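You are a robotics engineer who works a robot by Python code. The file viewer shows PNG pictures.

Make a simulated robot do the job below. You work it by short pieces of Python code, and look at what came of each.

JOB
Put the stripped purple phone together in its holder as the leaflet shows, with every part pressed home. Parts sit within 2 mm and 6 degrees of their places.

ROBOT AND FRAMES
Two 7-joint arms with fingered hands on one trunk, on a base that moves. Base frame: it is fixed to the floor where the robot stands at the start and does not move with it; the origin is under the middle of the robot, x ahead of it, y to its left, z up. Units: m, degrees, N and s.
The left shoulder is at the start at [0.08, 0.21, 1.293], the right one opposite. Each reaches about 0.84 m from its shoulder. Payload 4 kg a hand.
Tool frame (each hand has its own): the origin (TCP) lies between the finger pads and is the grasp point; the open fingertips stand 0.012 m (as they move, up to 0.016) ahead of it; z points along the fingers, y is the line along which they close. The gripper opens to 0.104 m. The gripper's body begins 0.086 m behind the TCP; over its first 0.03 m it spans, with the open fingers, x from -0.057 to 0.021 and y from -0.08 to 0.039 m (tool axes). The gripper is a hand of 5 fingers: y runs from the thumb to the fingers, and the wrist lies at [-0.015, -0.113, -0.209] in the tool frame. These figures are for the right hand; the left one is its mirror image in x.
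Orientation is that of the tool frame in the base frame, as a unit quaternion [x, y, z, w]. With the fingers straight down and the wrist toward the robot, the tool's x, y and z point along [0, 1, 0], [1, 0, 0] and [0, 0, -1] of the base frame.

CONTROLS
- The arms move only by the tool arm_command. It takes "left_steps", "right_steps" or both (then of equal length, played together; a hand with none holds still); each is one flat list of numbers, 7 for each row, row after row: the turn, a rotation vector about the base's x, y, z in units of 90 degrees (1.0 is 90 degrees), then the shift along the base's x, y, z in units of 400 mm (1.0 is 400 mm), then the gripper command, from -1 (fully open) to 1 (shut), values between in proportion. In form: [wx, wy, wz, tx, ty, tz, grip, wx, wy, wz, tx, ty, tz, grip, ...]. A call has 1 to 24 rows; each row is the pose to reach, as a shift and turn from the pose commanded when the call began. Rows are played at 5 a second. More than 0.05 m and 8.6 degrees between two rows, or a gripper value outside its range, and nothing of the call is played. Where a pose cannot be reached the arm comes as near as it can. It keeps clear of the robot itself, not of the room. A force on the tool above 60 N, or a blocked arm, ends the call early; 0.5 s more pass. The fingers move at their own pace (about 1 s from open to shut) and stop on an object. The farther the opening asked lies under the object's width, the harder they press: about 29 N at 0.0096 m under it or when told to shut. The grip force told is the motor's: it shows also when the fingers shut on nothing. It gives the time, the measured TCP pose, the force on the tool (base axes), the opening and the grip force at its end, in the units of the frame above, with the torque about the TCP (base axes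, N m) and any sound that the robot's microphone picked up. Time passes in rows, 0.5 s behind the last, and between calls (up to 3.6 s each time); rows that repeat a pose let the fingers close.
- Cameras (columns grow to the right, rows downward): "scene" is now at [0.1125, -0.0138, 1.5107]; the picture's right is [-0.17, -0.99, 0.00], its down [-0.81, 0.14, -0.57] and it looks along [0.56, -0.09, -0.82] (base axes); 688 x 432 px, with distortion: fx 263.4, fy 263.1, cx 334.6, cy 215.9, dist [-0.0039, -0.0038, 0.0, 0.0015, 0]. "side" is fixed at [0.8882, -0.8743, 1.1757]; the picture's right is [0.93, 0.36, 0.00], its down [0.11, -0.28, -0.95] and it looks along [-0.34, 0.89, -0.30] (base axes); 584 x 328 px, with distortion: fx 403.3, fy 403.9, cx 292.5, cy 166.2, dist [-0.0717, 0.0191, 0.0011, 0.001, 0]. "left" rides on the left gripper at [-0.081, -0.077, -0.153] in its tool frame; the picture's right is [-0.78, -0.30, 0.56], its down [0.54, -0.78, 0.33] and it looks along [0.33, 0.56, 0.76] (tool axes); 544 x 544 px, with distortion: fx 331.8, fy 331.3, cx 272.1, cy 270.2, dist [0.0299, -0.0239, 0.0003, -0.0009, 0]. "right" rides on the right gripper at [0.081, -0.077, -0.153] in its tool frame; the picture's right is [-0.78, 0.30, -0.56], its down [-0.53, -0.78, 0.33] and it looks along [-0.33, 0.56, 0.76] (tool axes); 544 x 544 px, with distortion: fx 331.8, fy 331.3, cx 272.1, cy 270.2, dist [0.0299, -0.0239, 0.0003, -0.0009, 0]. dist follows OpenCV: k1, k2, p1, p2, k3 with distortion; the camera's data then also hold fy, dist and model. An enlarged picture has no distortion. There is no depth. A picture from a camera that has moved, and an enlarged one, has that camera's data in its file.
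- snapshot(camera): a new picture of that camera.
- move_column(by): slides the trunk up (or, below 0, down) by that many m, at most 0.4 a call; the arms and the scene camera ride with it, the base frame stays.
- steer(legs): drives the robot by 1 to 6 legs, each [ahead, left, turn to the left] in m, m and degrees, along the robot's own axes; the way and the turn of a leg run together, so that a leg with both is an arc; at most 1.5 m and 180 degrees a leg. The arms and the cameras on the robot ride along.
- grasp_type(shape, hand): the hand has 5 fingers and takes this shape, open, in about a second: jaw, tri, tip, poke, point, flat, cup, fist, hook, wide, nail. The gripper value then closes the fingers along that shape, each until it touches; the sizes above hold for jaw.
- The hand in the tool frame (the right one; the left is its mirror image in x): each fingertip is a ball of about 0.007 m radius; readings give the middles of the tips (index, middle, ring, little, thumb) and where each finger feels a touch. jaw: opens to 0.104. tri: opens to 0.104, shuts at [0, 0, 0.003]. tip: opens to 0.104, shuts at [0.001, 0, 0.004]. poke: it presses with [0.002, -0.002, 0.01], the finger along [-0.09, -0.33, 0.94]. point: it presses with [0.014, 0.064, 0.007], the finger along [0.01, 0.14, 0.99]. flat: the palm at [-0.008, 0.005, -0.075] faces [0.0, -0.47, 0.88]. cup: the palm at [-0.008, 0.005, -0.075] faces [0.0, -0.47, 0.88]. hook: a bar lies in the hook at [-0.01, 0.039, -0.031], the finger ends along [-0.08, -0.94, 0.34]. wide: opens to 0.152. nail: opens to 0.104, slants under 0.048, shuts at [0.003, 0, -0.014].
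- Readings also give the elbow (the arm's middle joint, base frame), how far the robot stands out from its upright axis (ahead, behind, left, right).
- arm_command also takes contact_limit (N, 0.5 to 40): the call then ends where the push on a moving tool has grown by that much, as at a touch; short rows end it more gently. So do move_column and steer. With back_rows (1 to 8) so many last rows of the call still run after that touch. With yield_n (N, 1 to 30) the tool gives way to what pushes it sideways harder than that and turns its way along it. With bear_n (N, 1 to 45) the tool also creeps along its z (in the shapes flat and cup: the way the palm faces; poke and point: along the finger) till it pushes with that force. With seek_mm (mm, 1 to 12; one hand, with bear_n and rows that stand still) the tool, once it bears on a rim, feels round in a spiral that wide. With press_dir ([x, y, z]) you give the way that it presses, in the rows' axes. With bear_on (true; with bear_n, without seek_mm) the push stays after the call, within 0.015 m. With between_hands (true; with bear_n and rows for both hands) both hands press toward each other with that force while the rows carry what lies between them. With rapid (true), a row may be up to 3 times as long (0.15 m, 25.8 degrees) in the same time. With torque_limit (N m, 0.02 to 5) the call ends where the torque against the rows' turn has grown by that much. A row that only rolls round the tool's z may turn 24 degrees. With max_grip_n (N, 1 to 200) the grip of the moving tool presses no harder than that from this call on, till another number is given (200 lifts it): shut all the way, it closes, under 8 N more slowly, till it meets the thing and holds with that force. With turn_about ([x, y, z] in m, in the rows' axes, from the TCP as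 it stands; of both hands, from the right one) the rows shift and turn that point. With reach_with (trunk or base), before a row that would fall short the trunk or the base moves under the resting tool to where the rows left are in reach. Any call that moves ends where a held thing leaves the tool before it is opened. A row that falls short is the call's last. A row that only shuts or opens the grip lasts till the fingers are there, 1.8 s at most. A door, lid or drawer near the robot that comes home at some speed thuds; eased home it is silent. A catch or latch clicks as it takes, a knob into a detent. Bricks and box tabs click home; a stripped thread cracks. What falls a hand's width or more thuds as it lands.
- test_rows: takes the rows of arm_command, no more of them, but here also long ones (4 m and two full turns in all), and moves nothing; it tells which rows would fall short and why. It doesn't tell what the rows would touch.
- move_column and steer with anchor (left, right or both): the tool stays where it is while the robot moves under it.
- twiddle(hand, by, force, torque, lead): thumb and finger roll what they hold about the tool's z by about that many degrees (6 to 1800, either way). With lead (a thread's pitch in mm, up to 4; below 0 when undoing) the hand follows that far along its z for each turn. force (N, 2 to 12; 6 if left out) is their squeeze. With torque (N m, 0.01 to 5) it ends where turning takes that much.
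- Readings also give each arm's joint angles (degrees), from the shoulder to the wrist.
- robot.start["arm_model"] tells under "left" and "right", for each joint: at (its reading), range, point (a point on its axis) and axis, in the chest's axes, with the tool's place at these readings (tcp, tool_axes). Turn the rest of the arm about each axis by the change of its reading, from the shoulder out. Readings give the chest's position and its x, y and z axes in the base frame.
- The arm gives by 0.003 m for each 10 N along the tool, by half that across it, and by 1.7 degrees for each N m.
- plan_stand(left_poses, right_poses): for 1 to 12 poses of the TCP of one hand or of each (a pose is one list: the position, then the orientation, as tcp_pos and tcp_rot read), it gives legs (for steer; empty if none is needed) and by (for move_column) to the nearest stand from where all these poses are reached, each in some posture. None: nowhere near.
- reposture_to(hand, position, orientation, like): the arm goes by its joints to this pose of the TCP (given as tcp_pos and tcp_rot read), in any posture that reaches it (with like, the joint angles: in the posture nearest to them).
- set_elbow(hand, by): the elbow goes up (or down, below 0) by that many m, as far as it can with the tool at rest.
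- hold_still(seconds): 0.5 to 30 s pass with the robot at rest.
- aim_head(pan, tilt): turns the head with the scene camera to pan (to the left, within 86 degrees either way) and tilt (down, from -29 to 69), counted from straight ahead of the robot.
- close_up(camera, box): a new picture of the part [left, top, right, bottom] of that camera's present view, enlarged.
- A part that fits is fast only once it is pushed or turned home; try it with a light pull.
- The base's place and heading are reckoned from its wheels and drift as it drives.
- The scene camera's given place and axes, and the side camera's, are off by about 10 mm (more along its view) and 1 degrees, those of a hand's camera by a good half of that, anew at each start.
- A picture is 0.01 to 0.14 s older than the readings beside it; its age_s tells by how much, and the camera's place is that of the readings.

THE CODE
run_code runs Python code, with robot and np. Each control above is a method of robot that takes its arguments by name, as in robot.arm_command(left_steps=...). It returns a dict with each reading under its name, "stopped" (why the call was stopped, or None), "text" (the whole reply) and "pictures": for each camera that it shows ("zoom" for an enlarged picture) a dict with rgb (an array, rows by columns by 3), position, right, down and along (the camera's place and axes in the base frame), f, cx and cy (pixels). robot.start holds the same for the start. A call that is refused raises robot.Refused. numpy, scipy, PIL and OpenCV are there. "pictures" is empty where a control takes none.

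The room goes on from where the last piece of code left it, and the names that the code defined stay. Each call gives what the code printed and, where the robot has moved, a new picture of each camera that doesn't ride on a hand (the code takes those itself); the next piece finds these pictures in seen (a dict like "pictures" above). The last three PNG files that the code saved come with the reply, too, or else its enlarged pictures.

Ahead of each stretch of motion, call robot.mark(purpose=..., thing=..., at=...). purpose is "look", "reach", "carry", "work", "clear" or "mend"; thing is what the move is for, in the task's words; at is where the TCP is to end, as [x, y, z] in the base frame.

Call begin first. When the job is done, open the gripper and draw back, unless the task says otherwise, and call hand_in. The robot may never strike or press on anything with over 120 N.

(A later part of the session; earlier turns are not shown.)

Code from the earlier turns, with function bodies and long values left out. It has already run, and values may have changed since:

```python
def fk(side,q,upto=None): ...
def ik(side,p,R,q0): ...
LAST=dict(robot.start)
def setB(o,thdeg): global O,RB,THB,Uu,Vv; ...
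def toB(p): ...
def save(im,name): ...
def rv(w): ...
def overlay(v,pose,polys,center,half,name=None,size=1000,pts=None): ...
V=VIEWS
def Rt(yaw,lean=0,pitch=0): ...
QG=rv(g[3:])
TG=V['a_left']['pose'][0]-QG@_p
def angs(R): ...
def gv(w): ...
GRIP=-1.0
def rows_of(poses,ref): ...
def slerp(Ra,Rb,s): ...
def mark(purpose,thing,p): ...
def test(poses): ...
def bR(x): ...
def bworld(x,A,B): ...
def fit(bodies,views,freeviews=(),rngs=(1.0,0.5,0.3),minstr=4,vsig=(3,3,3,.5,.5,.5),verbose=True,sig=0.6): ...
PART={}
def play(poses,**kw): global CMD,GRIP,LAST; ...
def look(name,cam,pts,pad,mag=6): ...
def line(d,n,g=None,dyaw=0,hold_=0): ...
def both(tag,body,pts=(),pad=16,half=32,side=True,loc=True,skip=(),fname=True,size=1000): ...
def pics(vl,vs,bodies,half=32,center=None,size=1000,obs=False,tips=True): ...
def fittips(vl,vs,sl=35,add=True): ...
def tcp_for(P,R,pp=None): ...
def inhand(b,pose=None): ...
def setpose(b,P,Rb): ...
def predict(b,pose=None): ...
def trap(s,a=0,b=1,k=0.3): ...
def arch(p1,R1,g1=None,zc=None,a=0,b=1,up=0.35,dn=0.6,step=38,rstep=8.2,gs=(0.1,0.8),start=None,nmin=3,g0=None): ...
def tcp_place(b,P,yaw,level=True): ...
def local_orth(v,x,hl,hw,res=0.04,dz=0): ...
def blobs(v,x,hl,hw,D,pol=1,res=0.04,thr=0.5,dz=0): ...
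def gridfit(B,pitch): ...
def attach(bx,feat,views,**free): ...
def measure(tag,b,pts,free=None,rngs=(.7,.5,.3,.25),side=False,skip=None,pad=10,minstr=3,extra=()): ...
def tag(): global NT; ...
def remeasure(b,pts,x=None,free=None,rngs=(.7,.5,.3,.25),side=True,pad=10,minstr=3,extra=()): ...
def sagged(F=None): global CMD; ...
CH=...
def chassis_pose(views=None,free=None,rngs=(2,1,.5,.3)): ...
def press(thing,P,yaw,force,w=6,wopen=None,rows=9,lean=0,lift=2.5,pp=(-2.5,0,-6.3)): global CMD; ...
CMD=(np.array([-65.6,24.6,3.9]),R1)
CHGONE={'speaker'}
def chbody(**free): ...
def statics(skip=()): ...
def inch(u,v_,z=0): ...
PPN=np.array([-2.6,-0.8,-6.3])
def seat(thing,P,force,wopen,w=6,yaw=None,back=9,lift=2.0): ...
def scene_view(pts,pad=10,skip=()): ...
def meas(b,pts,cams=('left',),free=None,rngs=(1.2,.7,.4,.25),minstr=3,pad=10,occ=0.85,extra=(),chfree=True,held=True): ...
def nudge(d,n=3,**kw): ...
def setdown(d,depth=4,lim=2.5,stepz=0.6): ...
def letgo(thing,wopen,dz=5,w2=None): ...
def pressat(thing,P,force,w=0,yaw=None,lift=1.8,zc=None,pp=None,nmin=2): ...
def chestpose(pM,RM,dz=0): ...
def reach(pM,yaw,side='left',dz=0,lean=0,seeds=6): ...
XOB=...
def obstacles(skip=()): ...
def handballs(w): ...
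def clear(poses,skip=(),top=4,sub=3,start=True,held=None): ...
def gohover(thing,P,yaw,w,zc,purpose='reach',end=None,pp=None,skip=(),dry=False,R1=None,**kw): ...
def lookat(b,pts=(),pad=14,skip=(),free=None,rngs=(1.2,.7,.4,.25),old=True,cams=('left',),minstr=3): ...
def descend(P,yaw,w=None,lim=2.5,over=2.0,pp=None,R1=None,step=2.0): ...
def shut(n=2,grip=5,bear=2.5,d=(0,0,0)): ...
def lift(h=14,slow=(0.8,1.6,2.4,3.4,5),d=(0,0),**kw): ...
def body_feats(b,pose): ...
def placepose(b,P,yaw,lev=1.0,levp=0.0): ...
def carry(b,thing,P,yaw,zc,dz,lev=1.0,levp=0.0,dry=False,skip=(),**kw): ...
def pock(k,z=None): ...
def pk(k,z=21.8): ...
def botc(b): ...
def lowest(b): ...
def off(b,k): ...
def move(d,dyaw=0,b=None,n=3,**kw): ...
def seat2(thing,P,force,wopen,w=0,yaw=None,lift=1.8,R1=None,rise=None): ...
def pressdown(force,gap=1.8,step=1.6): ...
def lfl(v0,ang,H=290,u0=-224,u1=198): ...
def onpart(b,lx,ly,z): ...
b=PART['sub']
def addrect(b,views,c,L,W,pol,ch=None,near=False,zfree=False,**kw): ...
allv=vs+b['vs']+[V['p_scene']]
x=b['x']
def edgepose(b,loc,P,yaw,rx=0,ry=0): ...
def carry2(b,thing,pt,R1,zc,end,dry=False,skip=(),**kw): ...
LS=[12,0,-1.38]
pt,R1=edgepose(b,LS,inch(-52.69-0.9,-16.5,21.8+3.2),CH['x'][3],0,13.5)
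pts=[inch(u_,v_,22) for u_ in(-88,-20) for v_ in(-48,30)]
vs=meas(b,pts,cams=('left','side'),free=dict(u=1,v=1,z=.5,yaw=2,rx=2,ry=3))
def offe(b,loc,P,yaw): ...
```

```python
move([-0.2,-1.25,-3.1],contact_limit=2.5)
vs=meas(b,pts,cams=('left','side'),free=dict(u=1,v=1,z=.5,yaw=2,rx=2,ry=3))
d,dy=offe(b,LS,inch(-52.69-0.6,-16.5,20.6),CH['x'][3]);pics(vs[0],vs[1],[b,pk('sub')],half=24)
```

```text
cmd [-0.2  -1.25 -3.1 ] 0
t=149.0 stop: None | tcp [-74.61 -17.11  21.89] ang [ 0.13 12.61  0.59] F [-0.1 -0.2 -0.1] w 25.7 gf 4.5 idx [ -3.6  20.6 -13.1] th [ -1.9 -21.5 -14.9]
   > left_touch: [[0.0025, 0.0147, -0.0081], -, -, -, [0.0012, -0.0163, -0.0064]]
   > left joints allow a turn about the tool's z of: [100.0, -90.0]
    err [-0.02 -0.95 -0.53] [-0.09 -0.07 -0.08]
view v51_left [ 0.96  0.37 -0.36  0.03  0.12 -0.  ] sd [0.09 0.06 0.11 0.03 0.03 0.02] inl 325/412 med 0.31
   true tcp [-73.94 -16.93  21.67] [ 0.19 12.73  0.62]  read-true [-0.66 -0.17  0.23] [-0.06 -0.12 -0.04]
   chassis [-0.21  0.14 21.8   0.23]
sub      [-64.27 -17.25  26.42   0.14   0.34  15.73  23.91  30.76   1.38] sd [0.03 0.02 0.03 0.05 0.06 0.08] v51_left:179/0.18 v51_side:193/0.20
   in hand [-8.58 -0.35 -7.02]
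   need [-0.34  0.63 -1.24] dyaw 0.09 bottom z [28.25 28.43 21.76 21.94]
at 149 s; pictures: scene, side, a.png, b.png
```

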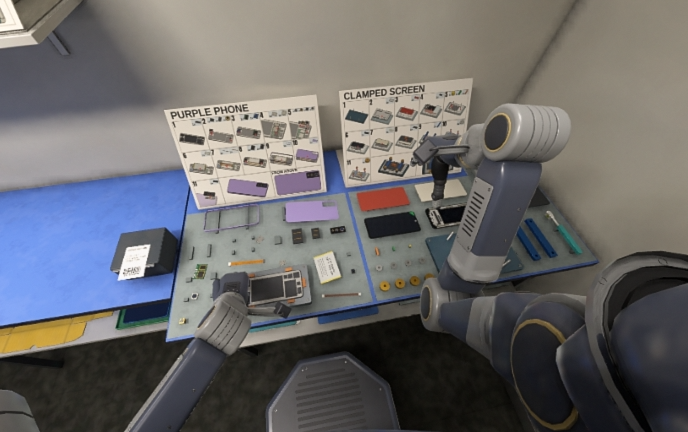

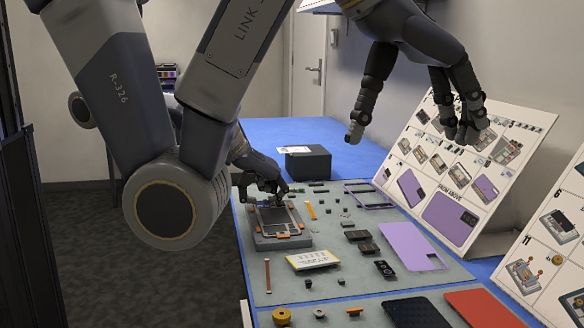

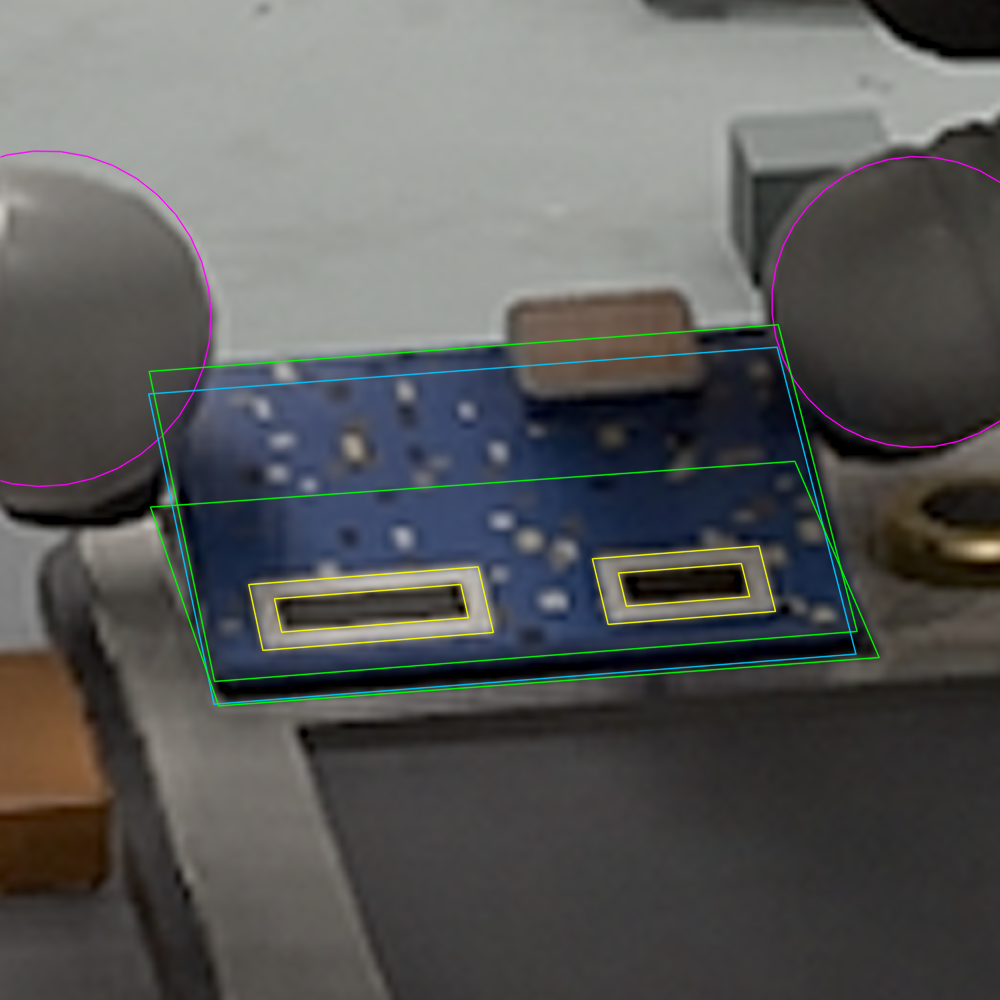

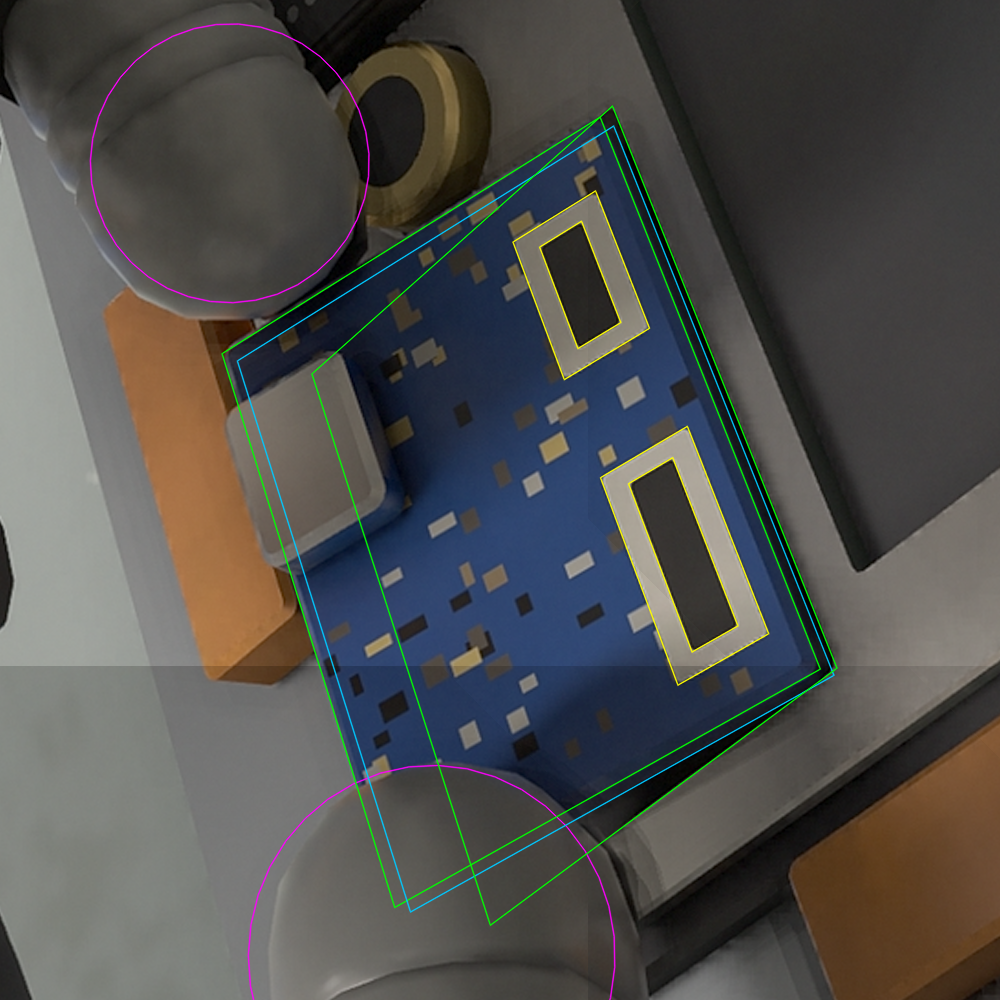

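```python
def shiftdown(dxy,dz,n=3,lim=2.5,dyaw=0,b=None):
    p0,R_=CMD;c=p0 if b is None else np.array(b['x'][:3]);Q=rv([0,0,dyaw]);p1=c+Q@(p0-c)+np.r_[dxy[:2],0];print('  cmd',np.round(dxy[:2],2),round(dz,2),round(dyaw,2))
    return play([((p0+p1)/2,slerp(R_,Q@R_,.5),GRIP),(p1,Q@R_,GRIP)]+[(p1+[0,0,dz*i/n],Q@R_,GRIP) for i in range(1,n+1)],contact_limit=lim)
shiftdown([-0.2,0.42],-1.5)
vs=meas(b,pts,cams=('left','side'),free=dict(u=1,v=1,z=.5,yaw=2,rx=2,ry=3))
d,dy=offe(b,LS,inch(-52.69-0.3,-16.5,20.5),CH['x'][3]);pics(vs[0],vs[1],[b,pk('sub')],half=24)
```

```text
cmd [-0.2   0.42] -1.5 0
t=150.3 stop: None | tcp [-74.66 -16.11  19.49] ang [ 0.13 12.61  0.59] F [-0.3  0.6 -0.9] w 25.7 gf 4.9 idx [ -3.6  20.6 -13.1] th [ -1.9 -21.5 -14.9]
   > left_touch: [[0.0015, 0.0152, -0.0074], -, -, -, [0.0013, -0.0168, -0.0073]]
   > left joints allow a turn about the tool's z of: [100.0, -90.0]
    err [-0.28  0.32 -0.46] [-0.11  0.   -0.01]
view v52_left [-1.04 -0.48 -1.23  0.36 -0.27 -0.05] sd [0.11 0.07 0.14 0.04 0.04 0.03] inl 267/395 med 0.59
   true tcp [-75.15 -15.73  18.79] [ 0.16 12.3   0.97]  read-true [ 0.49 -0.37  0.7 ] [-0.03  0.31 -0.38]
   chassis [ 0.29  0.17 21.8   0.15]
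sub      [-64.43 -16.4   25.21  -0.22   0.32  10.44  23.91  30.76   1.38] sd [0.03 0.02 0.03 0.05 0.06 0.08] v52_left:174/0.11 v52_side:177/0.22
   in hand [-8.37 -0.32 -7.71]
   need [ 0.22 -0.05 -1.17] dyaw 0.37 bottom z [25.93 26.1  21.6  21.77]
at 150 s; pictures: scene, side, a.png, b.png
```

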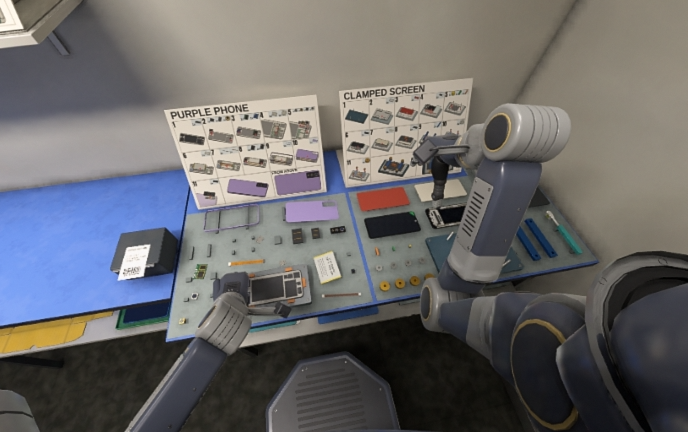

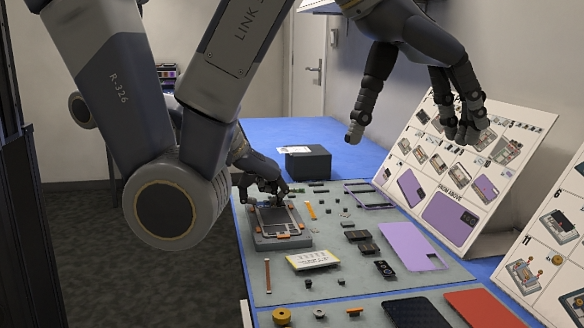

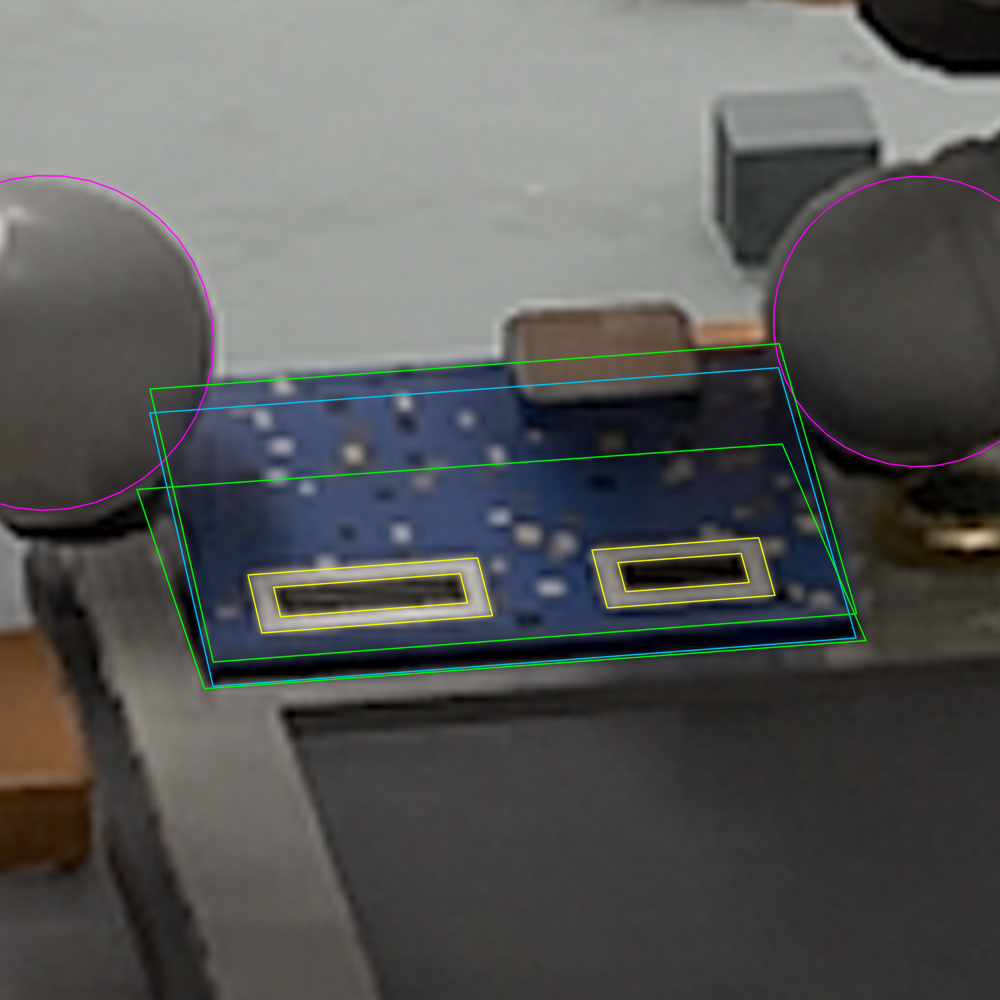

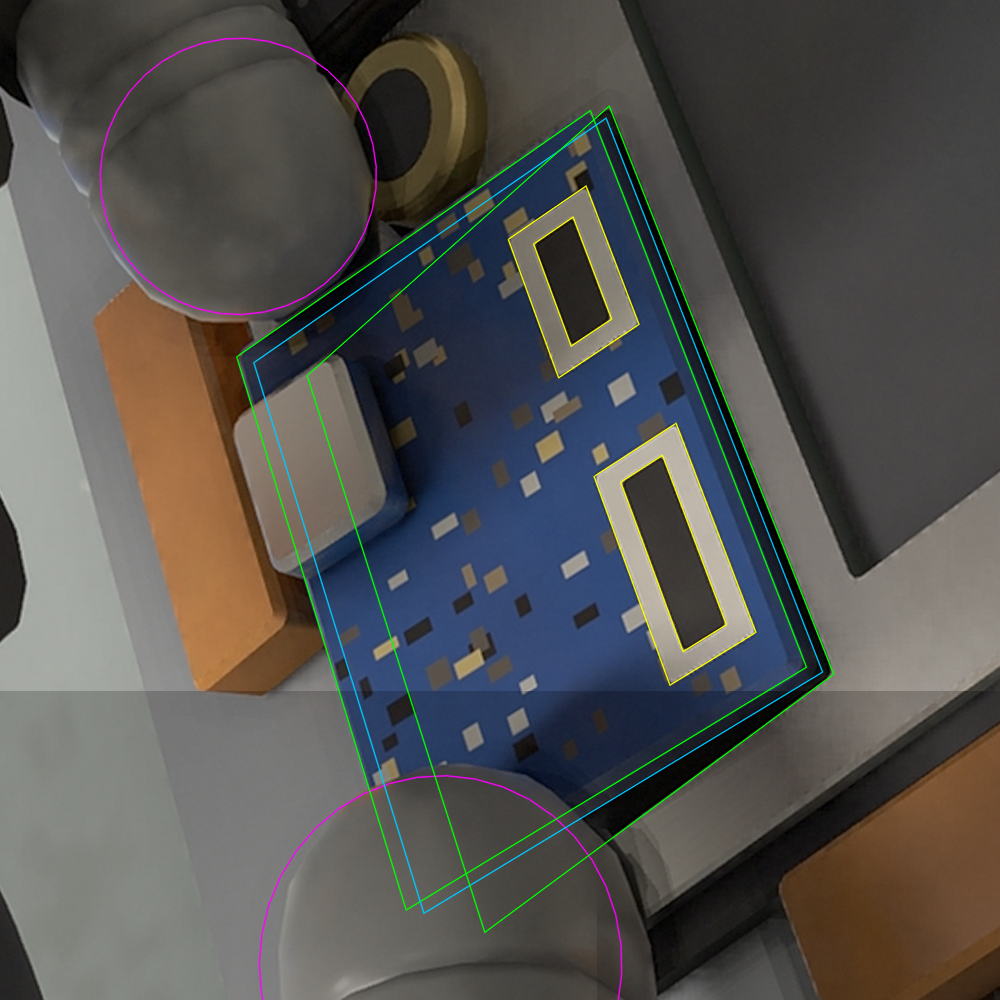

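```python
p0,R_=CMD;mark('clear','sub-board',p0+[0,0,2])
play([(p0,R_,gv(31)),(p0,R_,gv(31)),(p0+[0,0,1],R_,gv(31))])
b['x'][:6]=list(inch(-65,-16.5,21.9))+[0,0,0]
vs=meas(b,pts,cams=('left','side'),free=dict(u=1,v=1,z=1,yaw=2,rx=3,ry=3),held=False,rngs=(1.5,1,.6,.4,.25))
off(b,'sub');pics(vs[0],vs[1],[b,pk('sub')],half=24)
```

```text
t=151.8 stop: None | tcp [-75.41 -17.41  20.79] ang [ 0.13 12.61  0.59] F [-0.9 -0.4  0.7] w 31.1 gf 0.0 idx [ -2.2  22.5 -12.8] th [ -2.1 -23.6 -16. ]
   > left joints allow a turn about the tool's z of: [100.0, -90.0]
    err [-1.13 -1.39  0.27] [-0.08 -0.02 -0.05]
view v53_left [ 0.89 -0.76 -0.96  0.23  0.05 -0.01] sd [0.09 0.07 0.13 0.04 0.03 0.02] inl 289/428 med 0.54
   true tcp [-74.27 -17.12  20.52] [ 0.22 12.68  0.81]  read-true [-1.14 -0.29  0.27] [-0.09 -0.07 -0.23]
   chassis [ 0.39  0.3  21.8   0.03]
sub      [-64.5  -16.11  23.3    0.55   0.17  -0.16  23.91  30.76   1.38] sd [0.03 0.03 0.04 0.05 0.05 0.05] v53_left:193/0.10 v53_side:170/0.49
   need [-0.11 -0.12] dyaw -0.53 bottom z [21.84 21.93 21.91 22.  ]
at 152 s; pictures: scene, side, a.png, b.png
```

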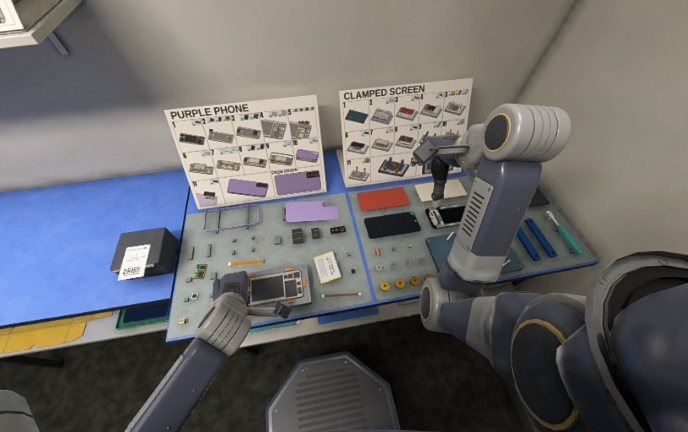

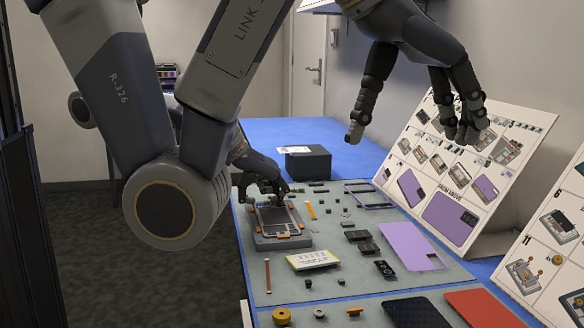

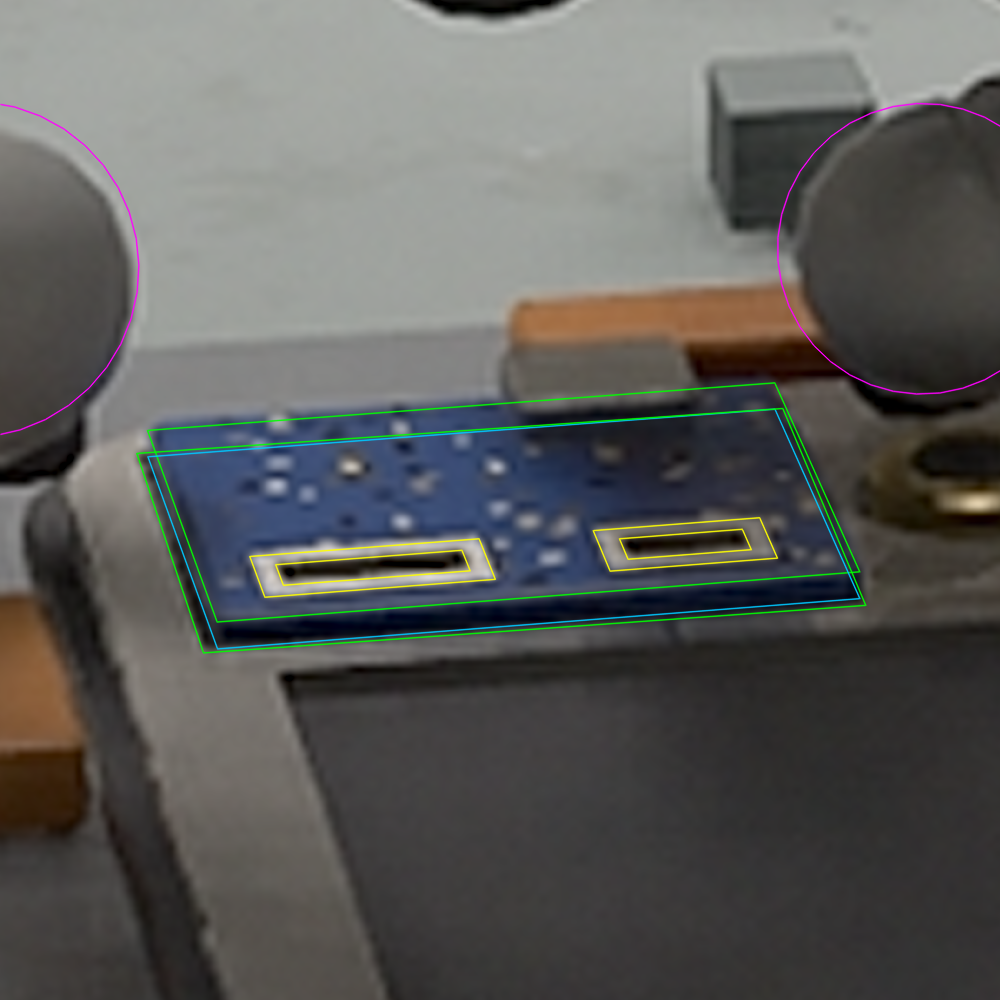

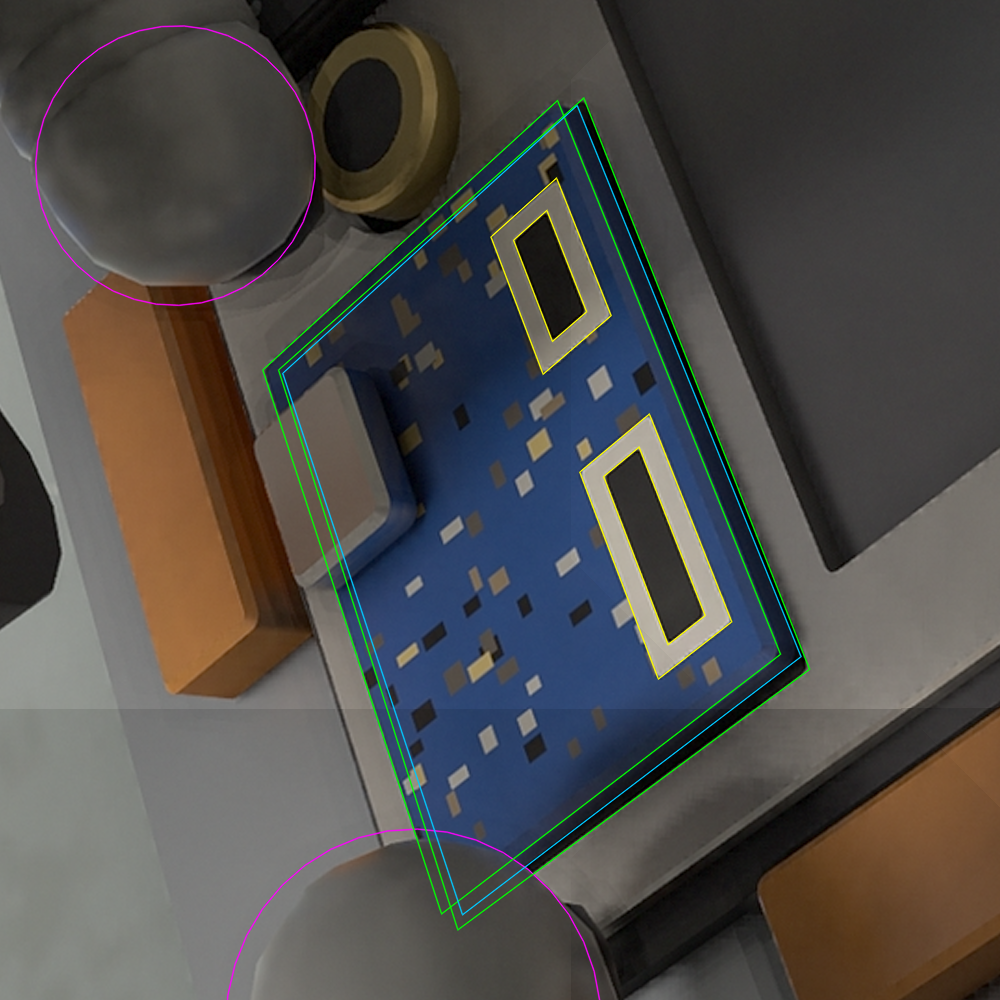

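```python
def overpress(thing,P,yaw,w=0,zc=None,lift=1.8,nmin=5,**kw):
    R1=Rt(yaw);pp=np.array([-3.0,-2.3 if w<4 else -1.0,-6.3]);pt=tcp_for(np.array(P,float)+[0,0,lift],R1,pp)
    k=dict(a=0.05,b=0.75,up=0.35,dn=0.65,gs=(0.25,0.8));k.update(kw)
    ps_=arch(pt,R1,gv(w),zc=zc,nmin=nmin,**k);clear(ps_);mark('work',thing,pt-[0,0,lift]);return play(ps_)
XOB['subP']=(-64.5,-16.1,0,24,31,0,23.7);XOB['usb']=(-73,-8.6,0,7,9,0,26.7)
overpress('sub-board',inch(-63,-17.5,23.7),0,zc=23,nmin=6)
pressdown(12,gap=3.2)
print(LAST['text'])
Fz=max((RB.T@np.array(LAST['left_wrist_force']))[2],0)
b['x'][2]=22.2
vs=meas(b,pts,cams=('left','side'),free=dict(u=1,v=1,z=1,yaw=2,rx=3,ry=3),held=False,rngs=(1.5,1,.6,.4,.25));sagged([0,0,Fz*1.3])
off(b,'sub');pics(vs[0],vs[1],[b,pk('sub')],half=24)
```

```text
clear: subP 1.8(idx@6.0), usb 2.0(idx@6.0), motorP 2.4(idx@0.0), chassis 3.7(idx@6.0)  n=6
t=153.5 stop: None | tcp [-68.03 -14.65  20.2 ] ang [ 0.03 -0.3  -0.21] F [ 0.1 -0.2  0.4] w 6.8 gf 0.1 idx [ -4.3   8.4 -13. ] th [ -3.2 -11.7 -15.1]
   > left joints allow a turn about the tool's z of: [100.0, -100.0]
    err [-2.43  0.28  1.  ] [-0.21 -0.3   0.03]
t=155.8 stop: stopped in row 8 (left hand): the force on the tool changed by as much as was asked; the commanded pose now lies on the row's line, as far along as the tool got | tcp [-66.14 -12.9   16.8 ] ang [ 0.03 -0.39  0.36] F [-0.8 -0.6  2.3] w 0.0 gf 4.9 idx [ -4.    3.4 -14.8] th [ -2.3  -7.7 -14.6]
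   > left joints allow a turn about the tool's z of: [100.0, -100.0]
   > heard: snap
   > stopped in row 8 (left hand): the force on the tool changed by as much as was asked; the commanded pose now lies on the row's line, as far along as the tool got
    err [1.89 1.75 9.4 ] [ 0.57 -0.09  0.  ]
time: 155.8
left_tcp_pos: [0.5377, -0.1172, 0.8184]
left_tcp_rot: [0.471, 0.882, 0.001, 0.004]
left_wrist_force: [-0.9, 0.3, 2.3]
left_moment: [-0.01, 0.0, -0.02]
left_gripper_width: 0.0
left_gripper_force: 4.9
left_shape: nail
left_fingertips: [[-0.004, 0.0034, -0.0148], [0.0074, -0.0036, -0.0576], [0.0248, -0.006, -0.0637], [0.0372, -0.0061, -0.0686], [-0.0023, -0.0077, -0.0146]]
left_joint angles: [-49.1, -29.0, 22.5, 110.8, -10.5, -51.8, 37.2]
left_elbow: [0.1335, -0.1913, 1.0391]
right_tcp_pos: [0.8534, -0.4354, 1.0812]
right_tcp_rot: [0.476, 0.88, -0.001, 0.0]
right_wrist_force: [0.2, 0.4, -0.1]
right_moment: [0.03, -0.03, 0.02]
right_gripper_width: 0.1036
right_gripper_force: 0.0
right_shape: jaw
right_fingertips: [[0.0052, 0.0576, 0.0032], [-0.0111, 0.0588, 0.0039], [-0.0283, 0.0582, 0.0004], [-0.043, 0.0565, -0.0185], [0.0009, -0.059, 0.0016]]
right_joint angles: [17.6, 28.5, 0.0, 122.3, 11.5, -114.8, -9.3]
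right_elbow: [0.6407, -0.5442, 1.0181]
left joints allow a turn about the tool's z of: [100.0, -100.0]
trunk travel left (down, up): [-0.668, 0.172]
robot x, y, heading: [0.3407, -0.4478, 33.1]
stands out: [0.513, 0.27, 0.395, 0.334]
chest position: [0.3392, -0.4469, 1.2926]
chest axes: [[0.8367, 0.5476, -0.0012], [-0.5476, 0.8367, 0.0001], [0.001, 0.0006, 1.0]]
head pan, tilt: [-9.5, 55.4]
heard: snap
stopped in row 8 (left hand): the force on the tool changed by as much as was asked; the commanded pose now lies on the row's line, as far along as the tool got
view v54_left [ 0.21 -0.44 -0.86  0.07  0.18  0.01] sd [0.13 0.08 0.11 0.04 0.04 0.02] inl 303/372 med 0.30
   true tcp [-66.37 -13.01  15.53] [ 0.07 -0.23  0.38]  read-true [0.23 0.11 1.27] [-0.04 -0.15 -0.02]
   chassis [ 0.41  0.36 21.8   0.01]
sub      [-64.56 -16.26  22.34  -0.52  -0.23   1.46  23.91  30.76   1.38] sd [0.02 0.02 0.04 0.06 0.1  0.15] v54_left:147/0.31 v54_side:111/0.24
   need [0.   0.12] dyaw 0.53 bottom z [21.32 21.2  20.71 20.59]
at 156 s; pictures: scene, side, a.png, b.png
```

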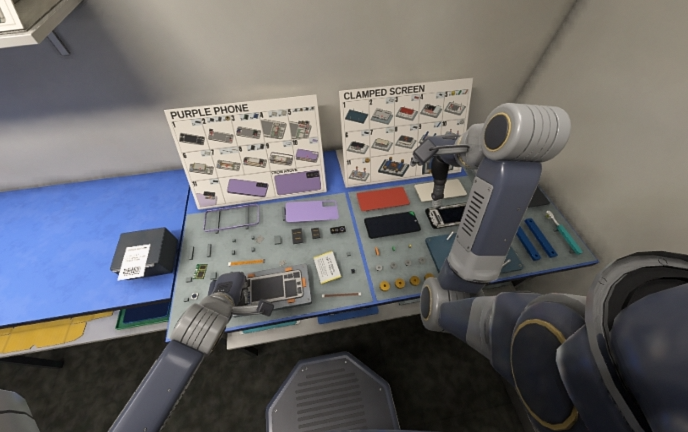

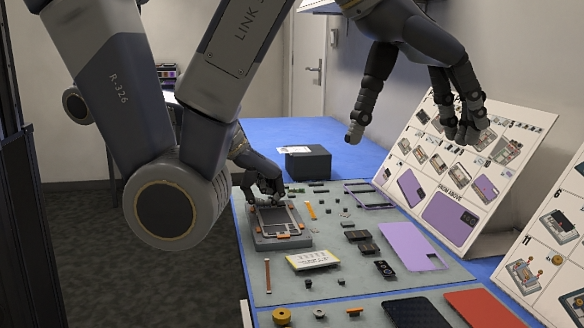

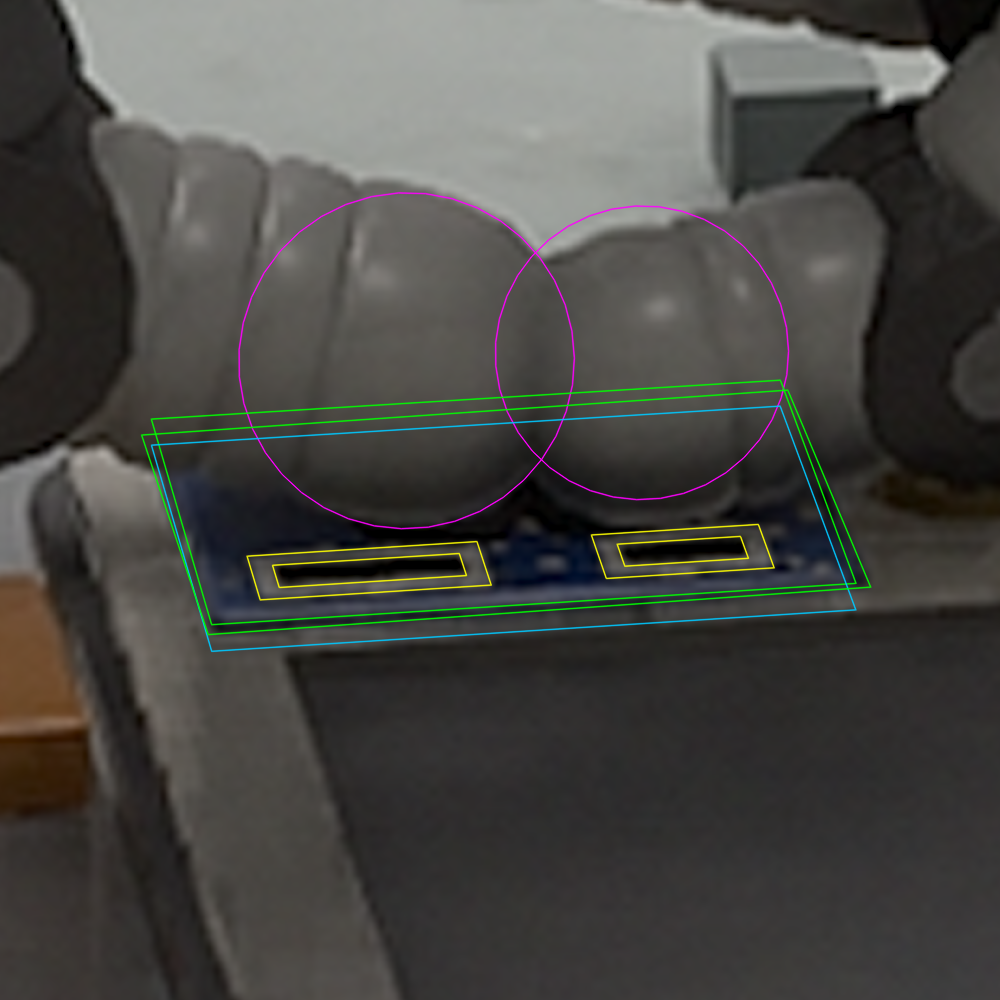

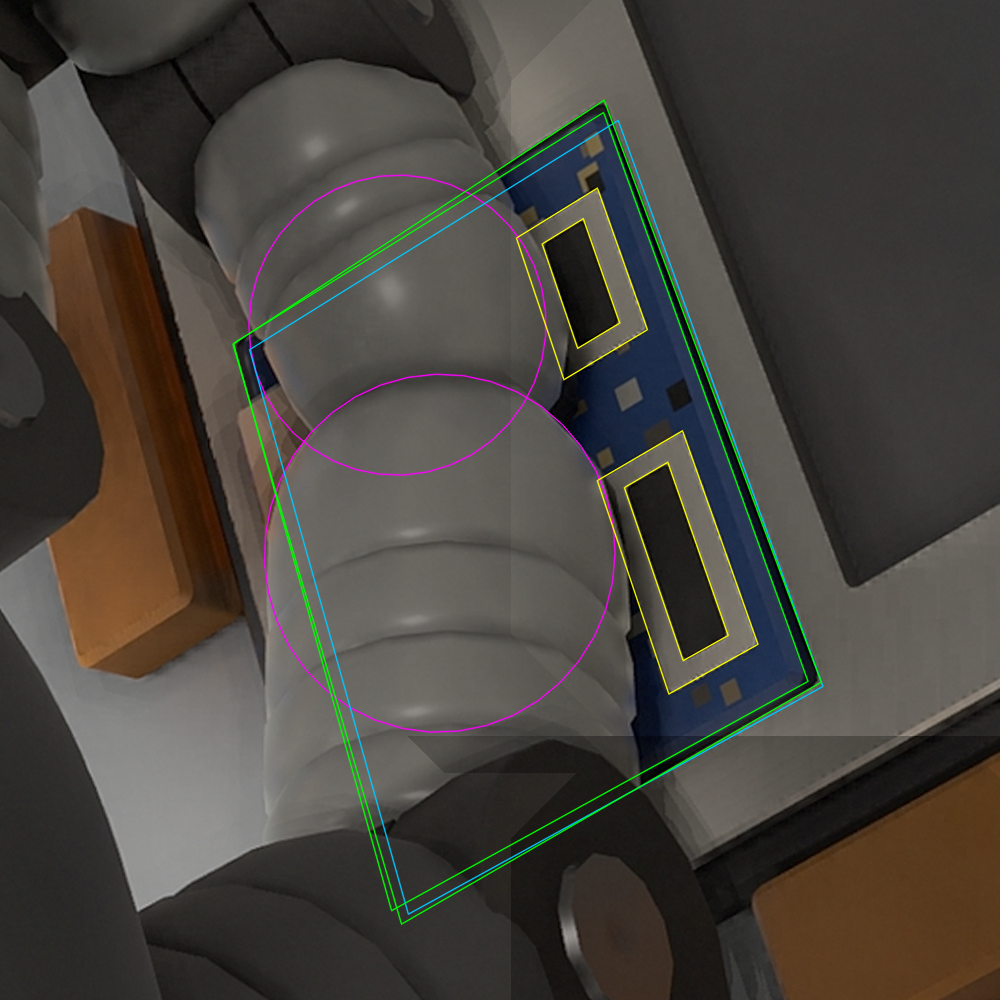

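```python
CHGONE.add('sub');XOB['subP']=(-64.5,-16.1,0,24,31,0,22.3);XOB['usb']=(-73,-8.6,0,7,9,0,25.4)
SUB=PART['sub'];b=PART['main'];x=b['x']
kw=dict(a=0.08,b=0.95,up=0.2,dn=0.62,end=onpart(b,0,5.5,-0.3))
R1=Rt(x[3]-90);clear([(tcp_for(onpart(b,0,5.5,-0.3),R1,PPN),R1,gv(31))],skip=['main'],start=False)
ps=gohover('mainboard',onpart(b,0,5.5,6.5),x[3]-90,31,36,dry=True,**kw)
```

```text
clear: pI 4.9(idx@0.0), printer 10.7(body@0.0), pH 16.9(thumb@0.0), pA 21.1(thumb@0.0)  n=1
  clear: usb 7.0(idx@0.0), main 7.2(idx@19.0), pI 7.9(idx@19.0), subP 8.7(idx@0.0), motorP 8.8(idx@0.0)  n=20
left hand would fall short: row 15, 16, 17, 18, 19, 20, 21 (row 15: joint 1 at its end (1 is at the shoulder); short by 0.01 m and 6.0 degrees; another posture of the arm reaches the last pose; with reach_with the robot looks for a place from which the rows are in reach)
left fingertips at the last pose, as now bent (base frame): [[0.554, 0.044, 0.815], [0.563, 0.054, 0.858], [0.577, 0.063, 0.865], [0.588, 0.068, 0.87], [0.551, 0.054, 0.816]]
at 156 s; pictures: scene, side
```

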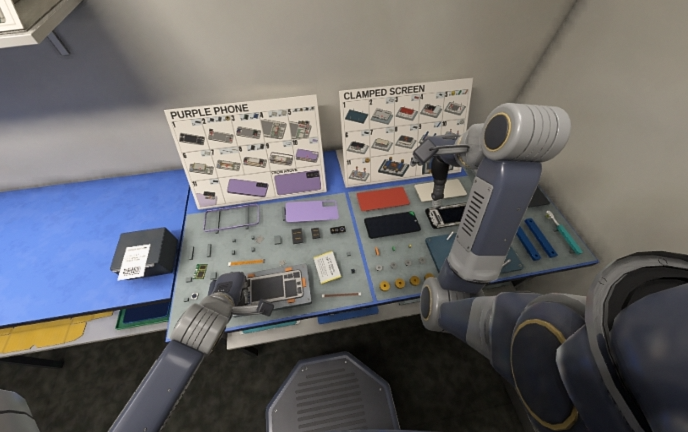

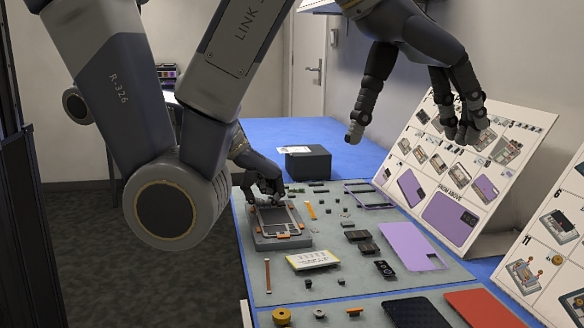

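```python
def seq(L):
    ps_=[(tcp_for(p_,Rt(y_),PPN),Rt(y_),1.0) for p_,y_ in L];t_=robot.test_rows(left_steps=rows_of(ps_,CMD))['text'].split('\n')[0];print(t_)
up=lambda p_:(p_[0],p_[1],45)
pm=(-195,88.5,0);tm=(51,-11,22);pb=(-30,163,0);tb=(55,-19,22);ps_=(32,75.5,0);ts=(55,2,22)
seq([((-63,-17,45),0),(up(pm),-10.5),(pm,-10.5),(up(tm),0),(tm,0),(up(pb),-50),(pb,-50),(up(tb),-5),(tb,-5),(up(ps_),-78),(ps_,-78),(up(ts),-90),(ts,-90),((-201,19,45),-12),((-201,19,0),-12),((69,23,22),0)])
seq([((-63,-17,45),0),((-140,110,45),-20),((-180,120,45),-60),(up(pm),-100.5),(pm,-100.5)])
seq([((-63,-17,45),0),((-70,20,45),-70),((-130,60,45),-100),(up(pm),-100.5),(pm,-100.5)])
print(np.round(QG@toB(LAST['left_elbow'])+TG))
q=np.array([13.7,26.3,4.5,59.1,34.6,-75,-77.4])
for p_,y_ in ((pm,-100.5),(tm,-90),(pm,-10.5),(tm,0)):
    pc,Rc=chestpose(tcp_for(p_,Rt(y_),PPN),Rt(y_));q1,e,mg=ik('left',pc,Rc,q);el=np.array(LAST['chest position'])+np.array(LAST['chest axes']).T@fk('left',q1)[2][3];print(np.round(q1),round(e,2),round(mg),np.round(QG@toB(el)+TG))
R1=Rt(x[3]);clear([(tcp_for(onpart(b,0,0,-0.3),R1,PPN),R1,gv(44))],skip=['main'],start=False)
```

```text
every row is in reach
every row is in reach
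every row is in reach
[-229. -390.  237.]
[  42.   37.  -38.   47.   56.  -95. -117.] 0.01 20 [-235. -164.  243.]
[ 18.   3. -29.  90.  38. -85. -79.] 0.0 30 [-121. -286.  190.]
[ 21.   2.   4.  87.  24. -59. -42.] 0.0 56 [-107. -292.  190.]
[-14. -14. -22. 103. -29. -61.  42.] 0.0 44 [-142. -367.  204.]
  clear: pB 2.9(idx@0.0), cam1 3.8(thumb@0.0), pH 6.9(thumb@0.0), pJ 17.6(thumb@0.0)  n=1
at 156 s; pictures: scene, side
```

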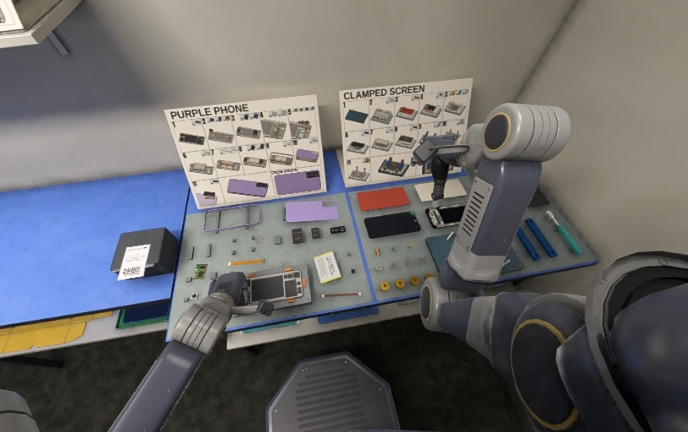

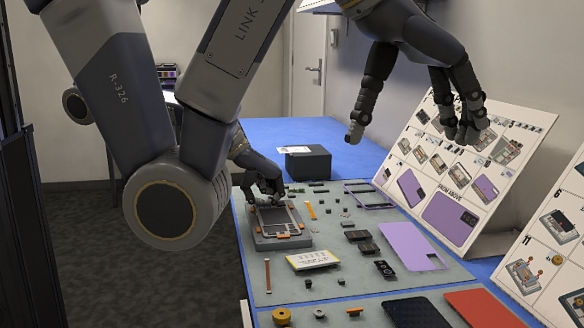

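```python
CAMP={'cam1':(-201,18.8,4),'cam2':(-222,-42,11),'front':(-157,-42,11),'cam3':(223,13,11)}
NOWV={}
rows_=[]
for k,c in CAMP.items():
    vsd=look('now_'+k+'_side','side',[c],25);vsc=scene_view([c,np.array(c)+[60,60,0],np.array(c)+[-30,60,0]] if c[0]<0 else [c,[100,-50,18],[150,150,0]],25)
    NOWV[k]=[vsd,vsc,V['p_scene'],V['a_left'] if c[0]<0 else V['p_right']]
    rows_.append(np.hstack([overlay(v,v['pose'],[],c,16,None,390) for v in NOWV[k]]))
save(np.vstack(rows_),'a.png')
```

```text
view v55_scene [-0.84 -0.53  0.19 -0.08  0.02 -0.08] sd [0.4  0.4  0.41 0.03 0.03 0.01] inl 646/665 med 0.14
view v56_scene [-0.83 -0.15 -0.63 -0.08  0.03 -0.06] sd [0.61 0.61 0.63 0.05 0.05 0.03] inl 289/299 med 0.19
view v57_scene [-0.93 -0.82 -0.36 -0.03  0.02 -0.06] sd [0.43 0.51 0.5  0.05 0.04 0.02] inl 539/563 med 0.18
view v58_scene [-1.35 -1.52  0.05 -0.01 -0.01 -0.11] sd [0.43 0.37 0.33 0.04 0.03 0.01] inl 983/997 med 0.10
at 156 s; pictures: a.png
```

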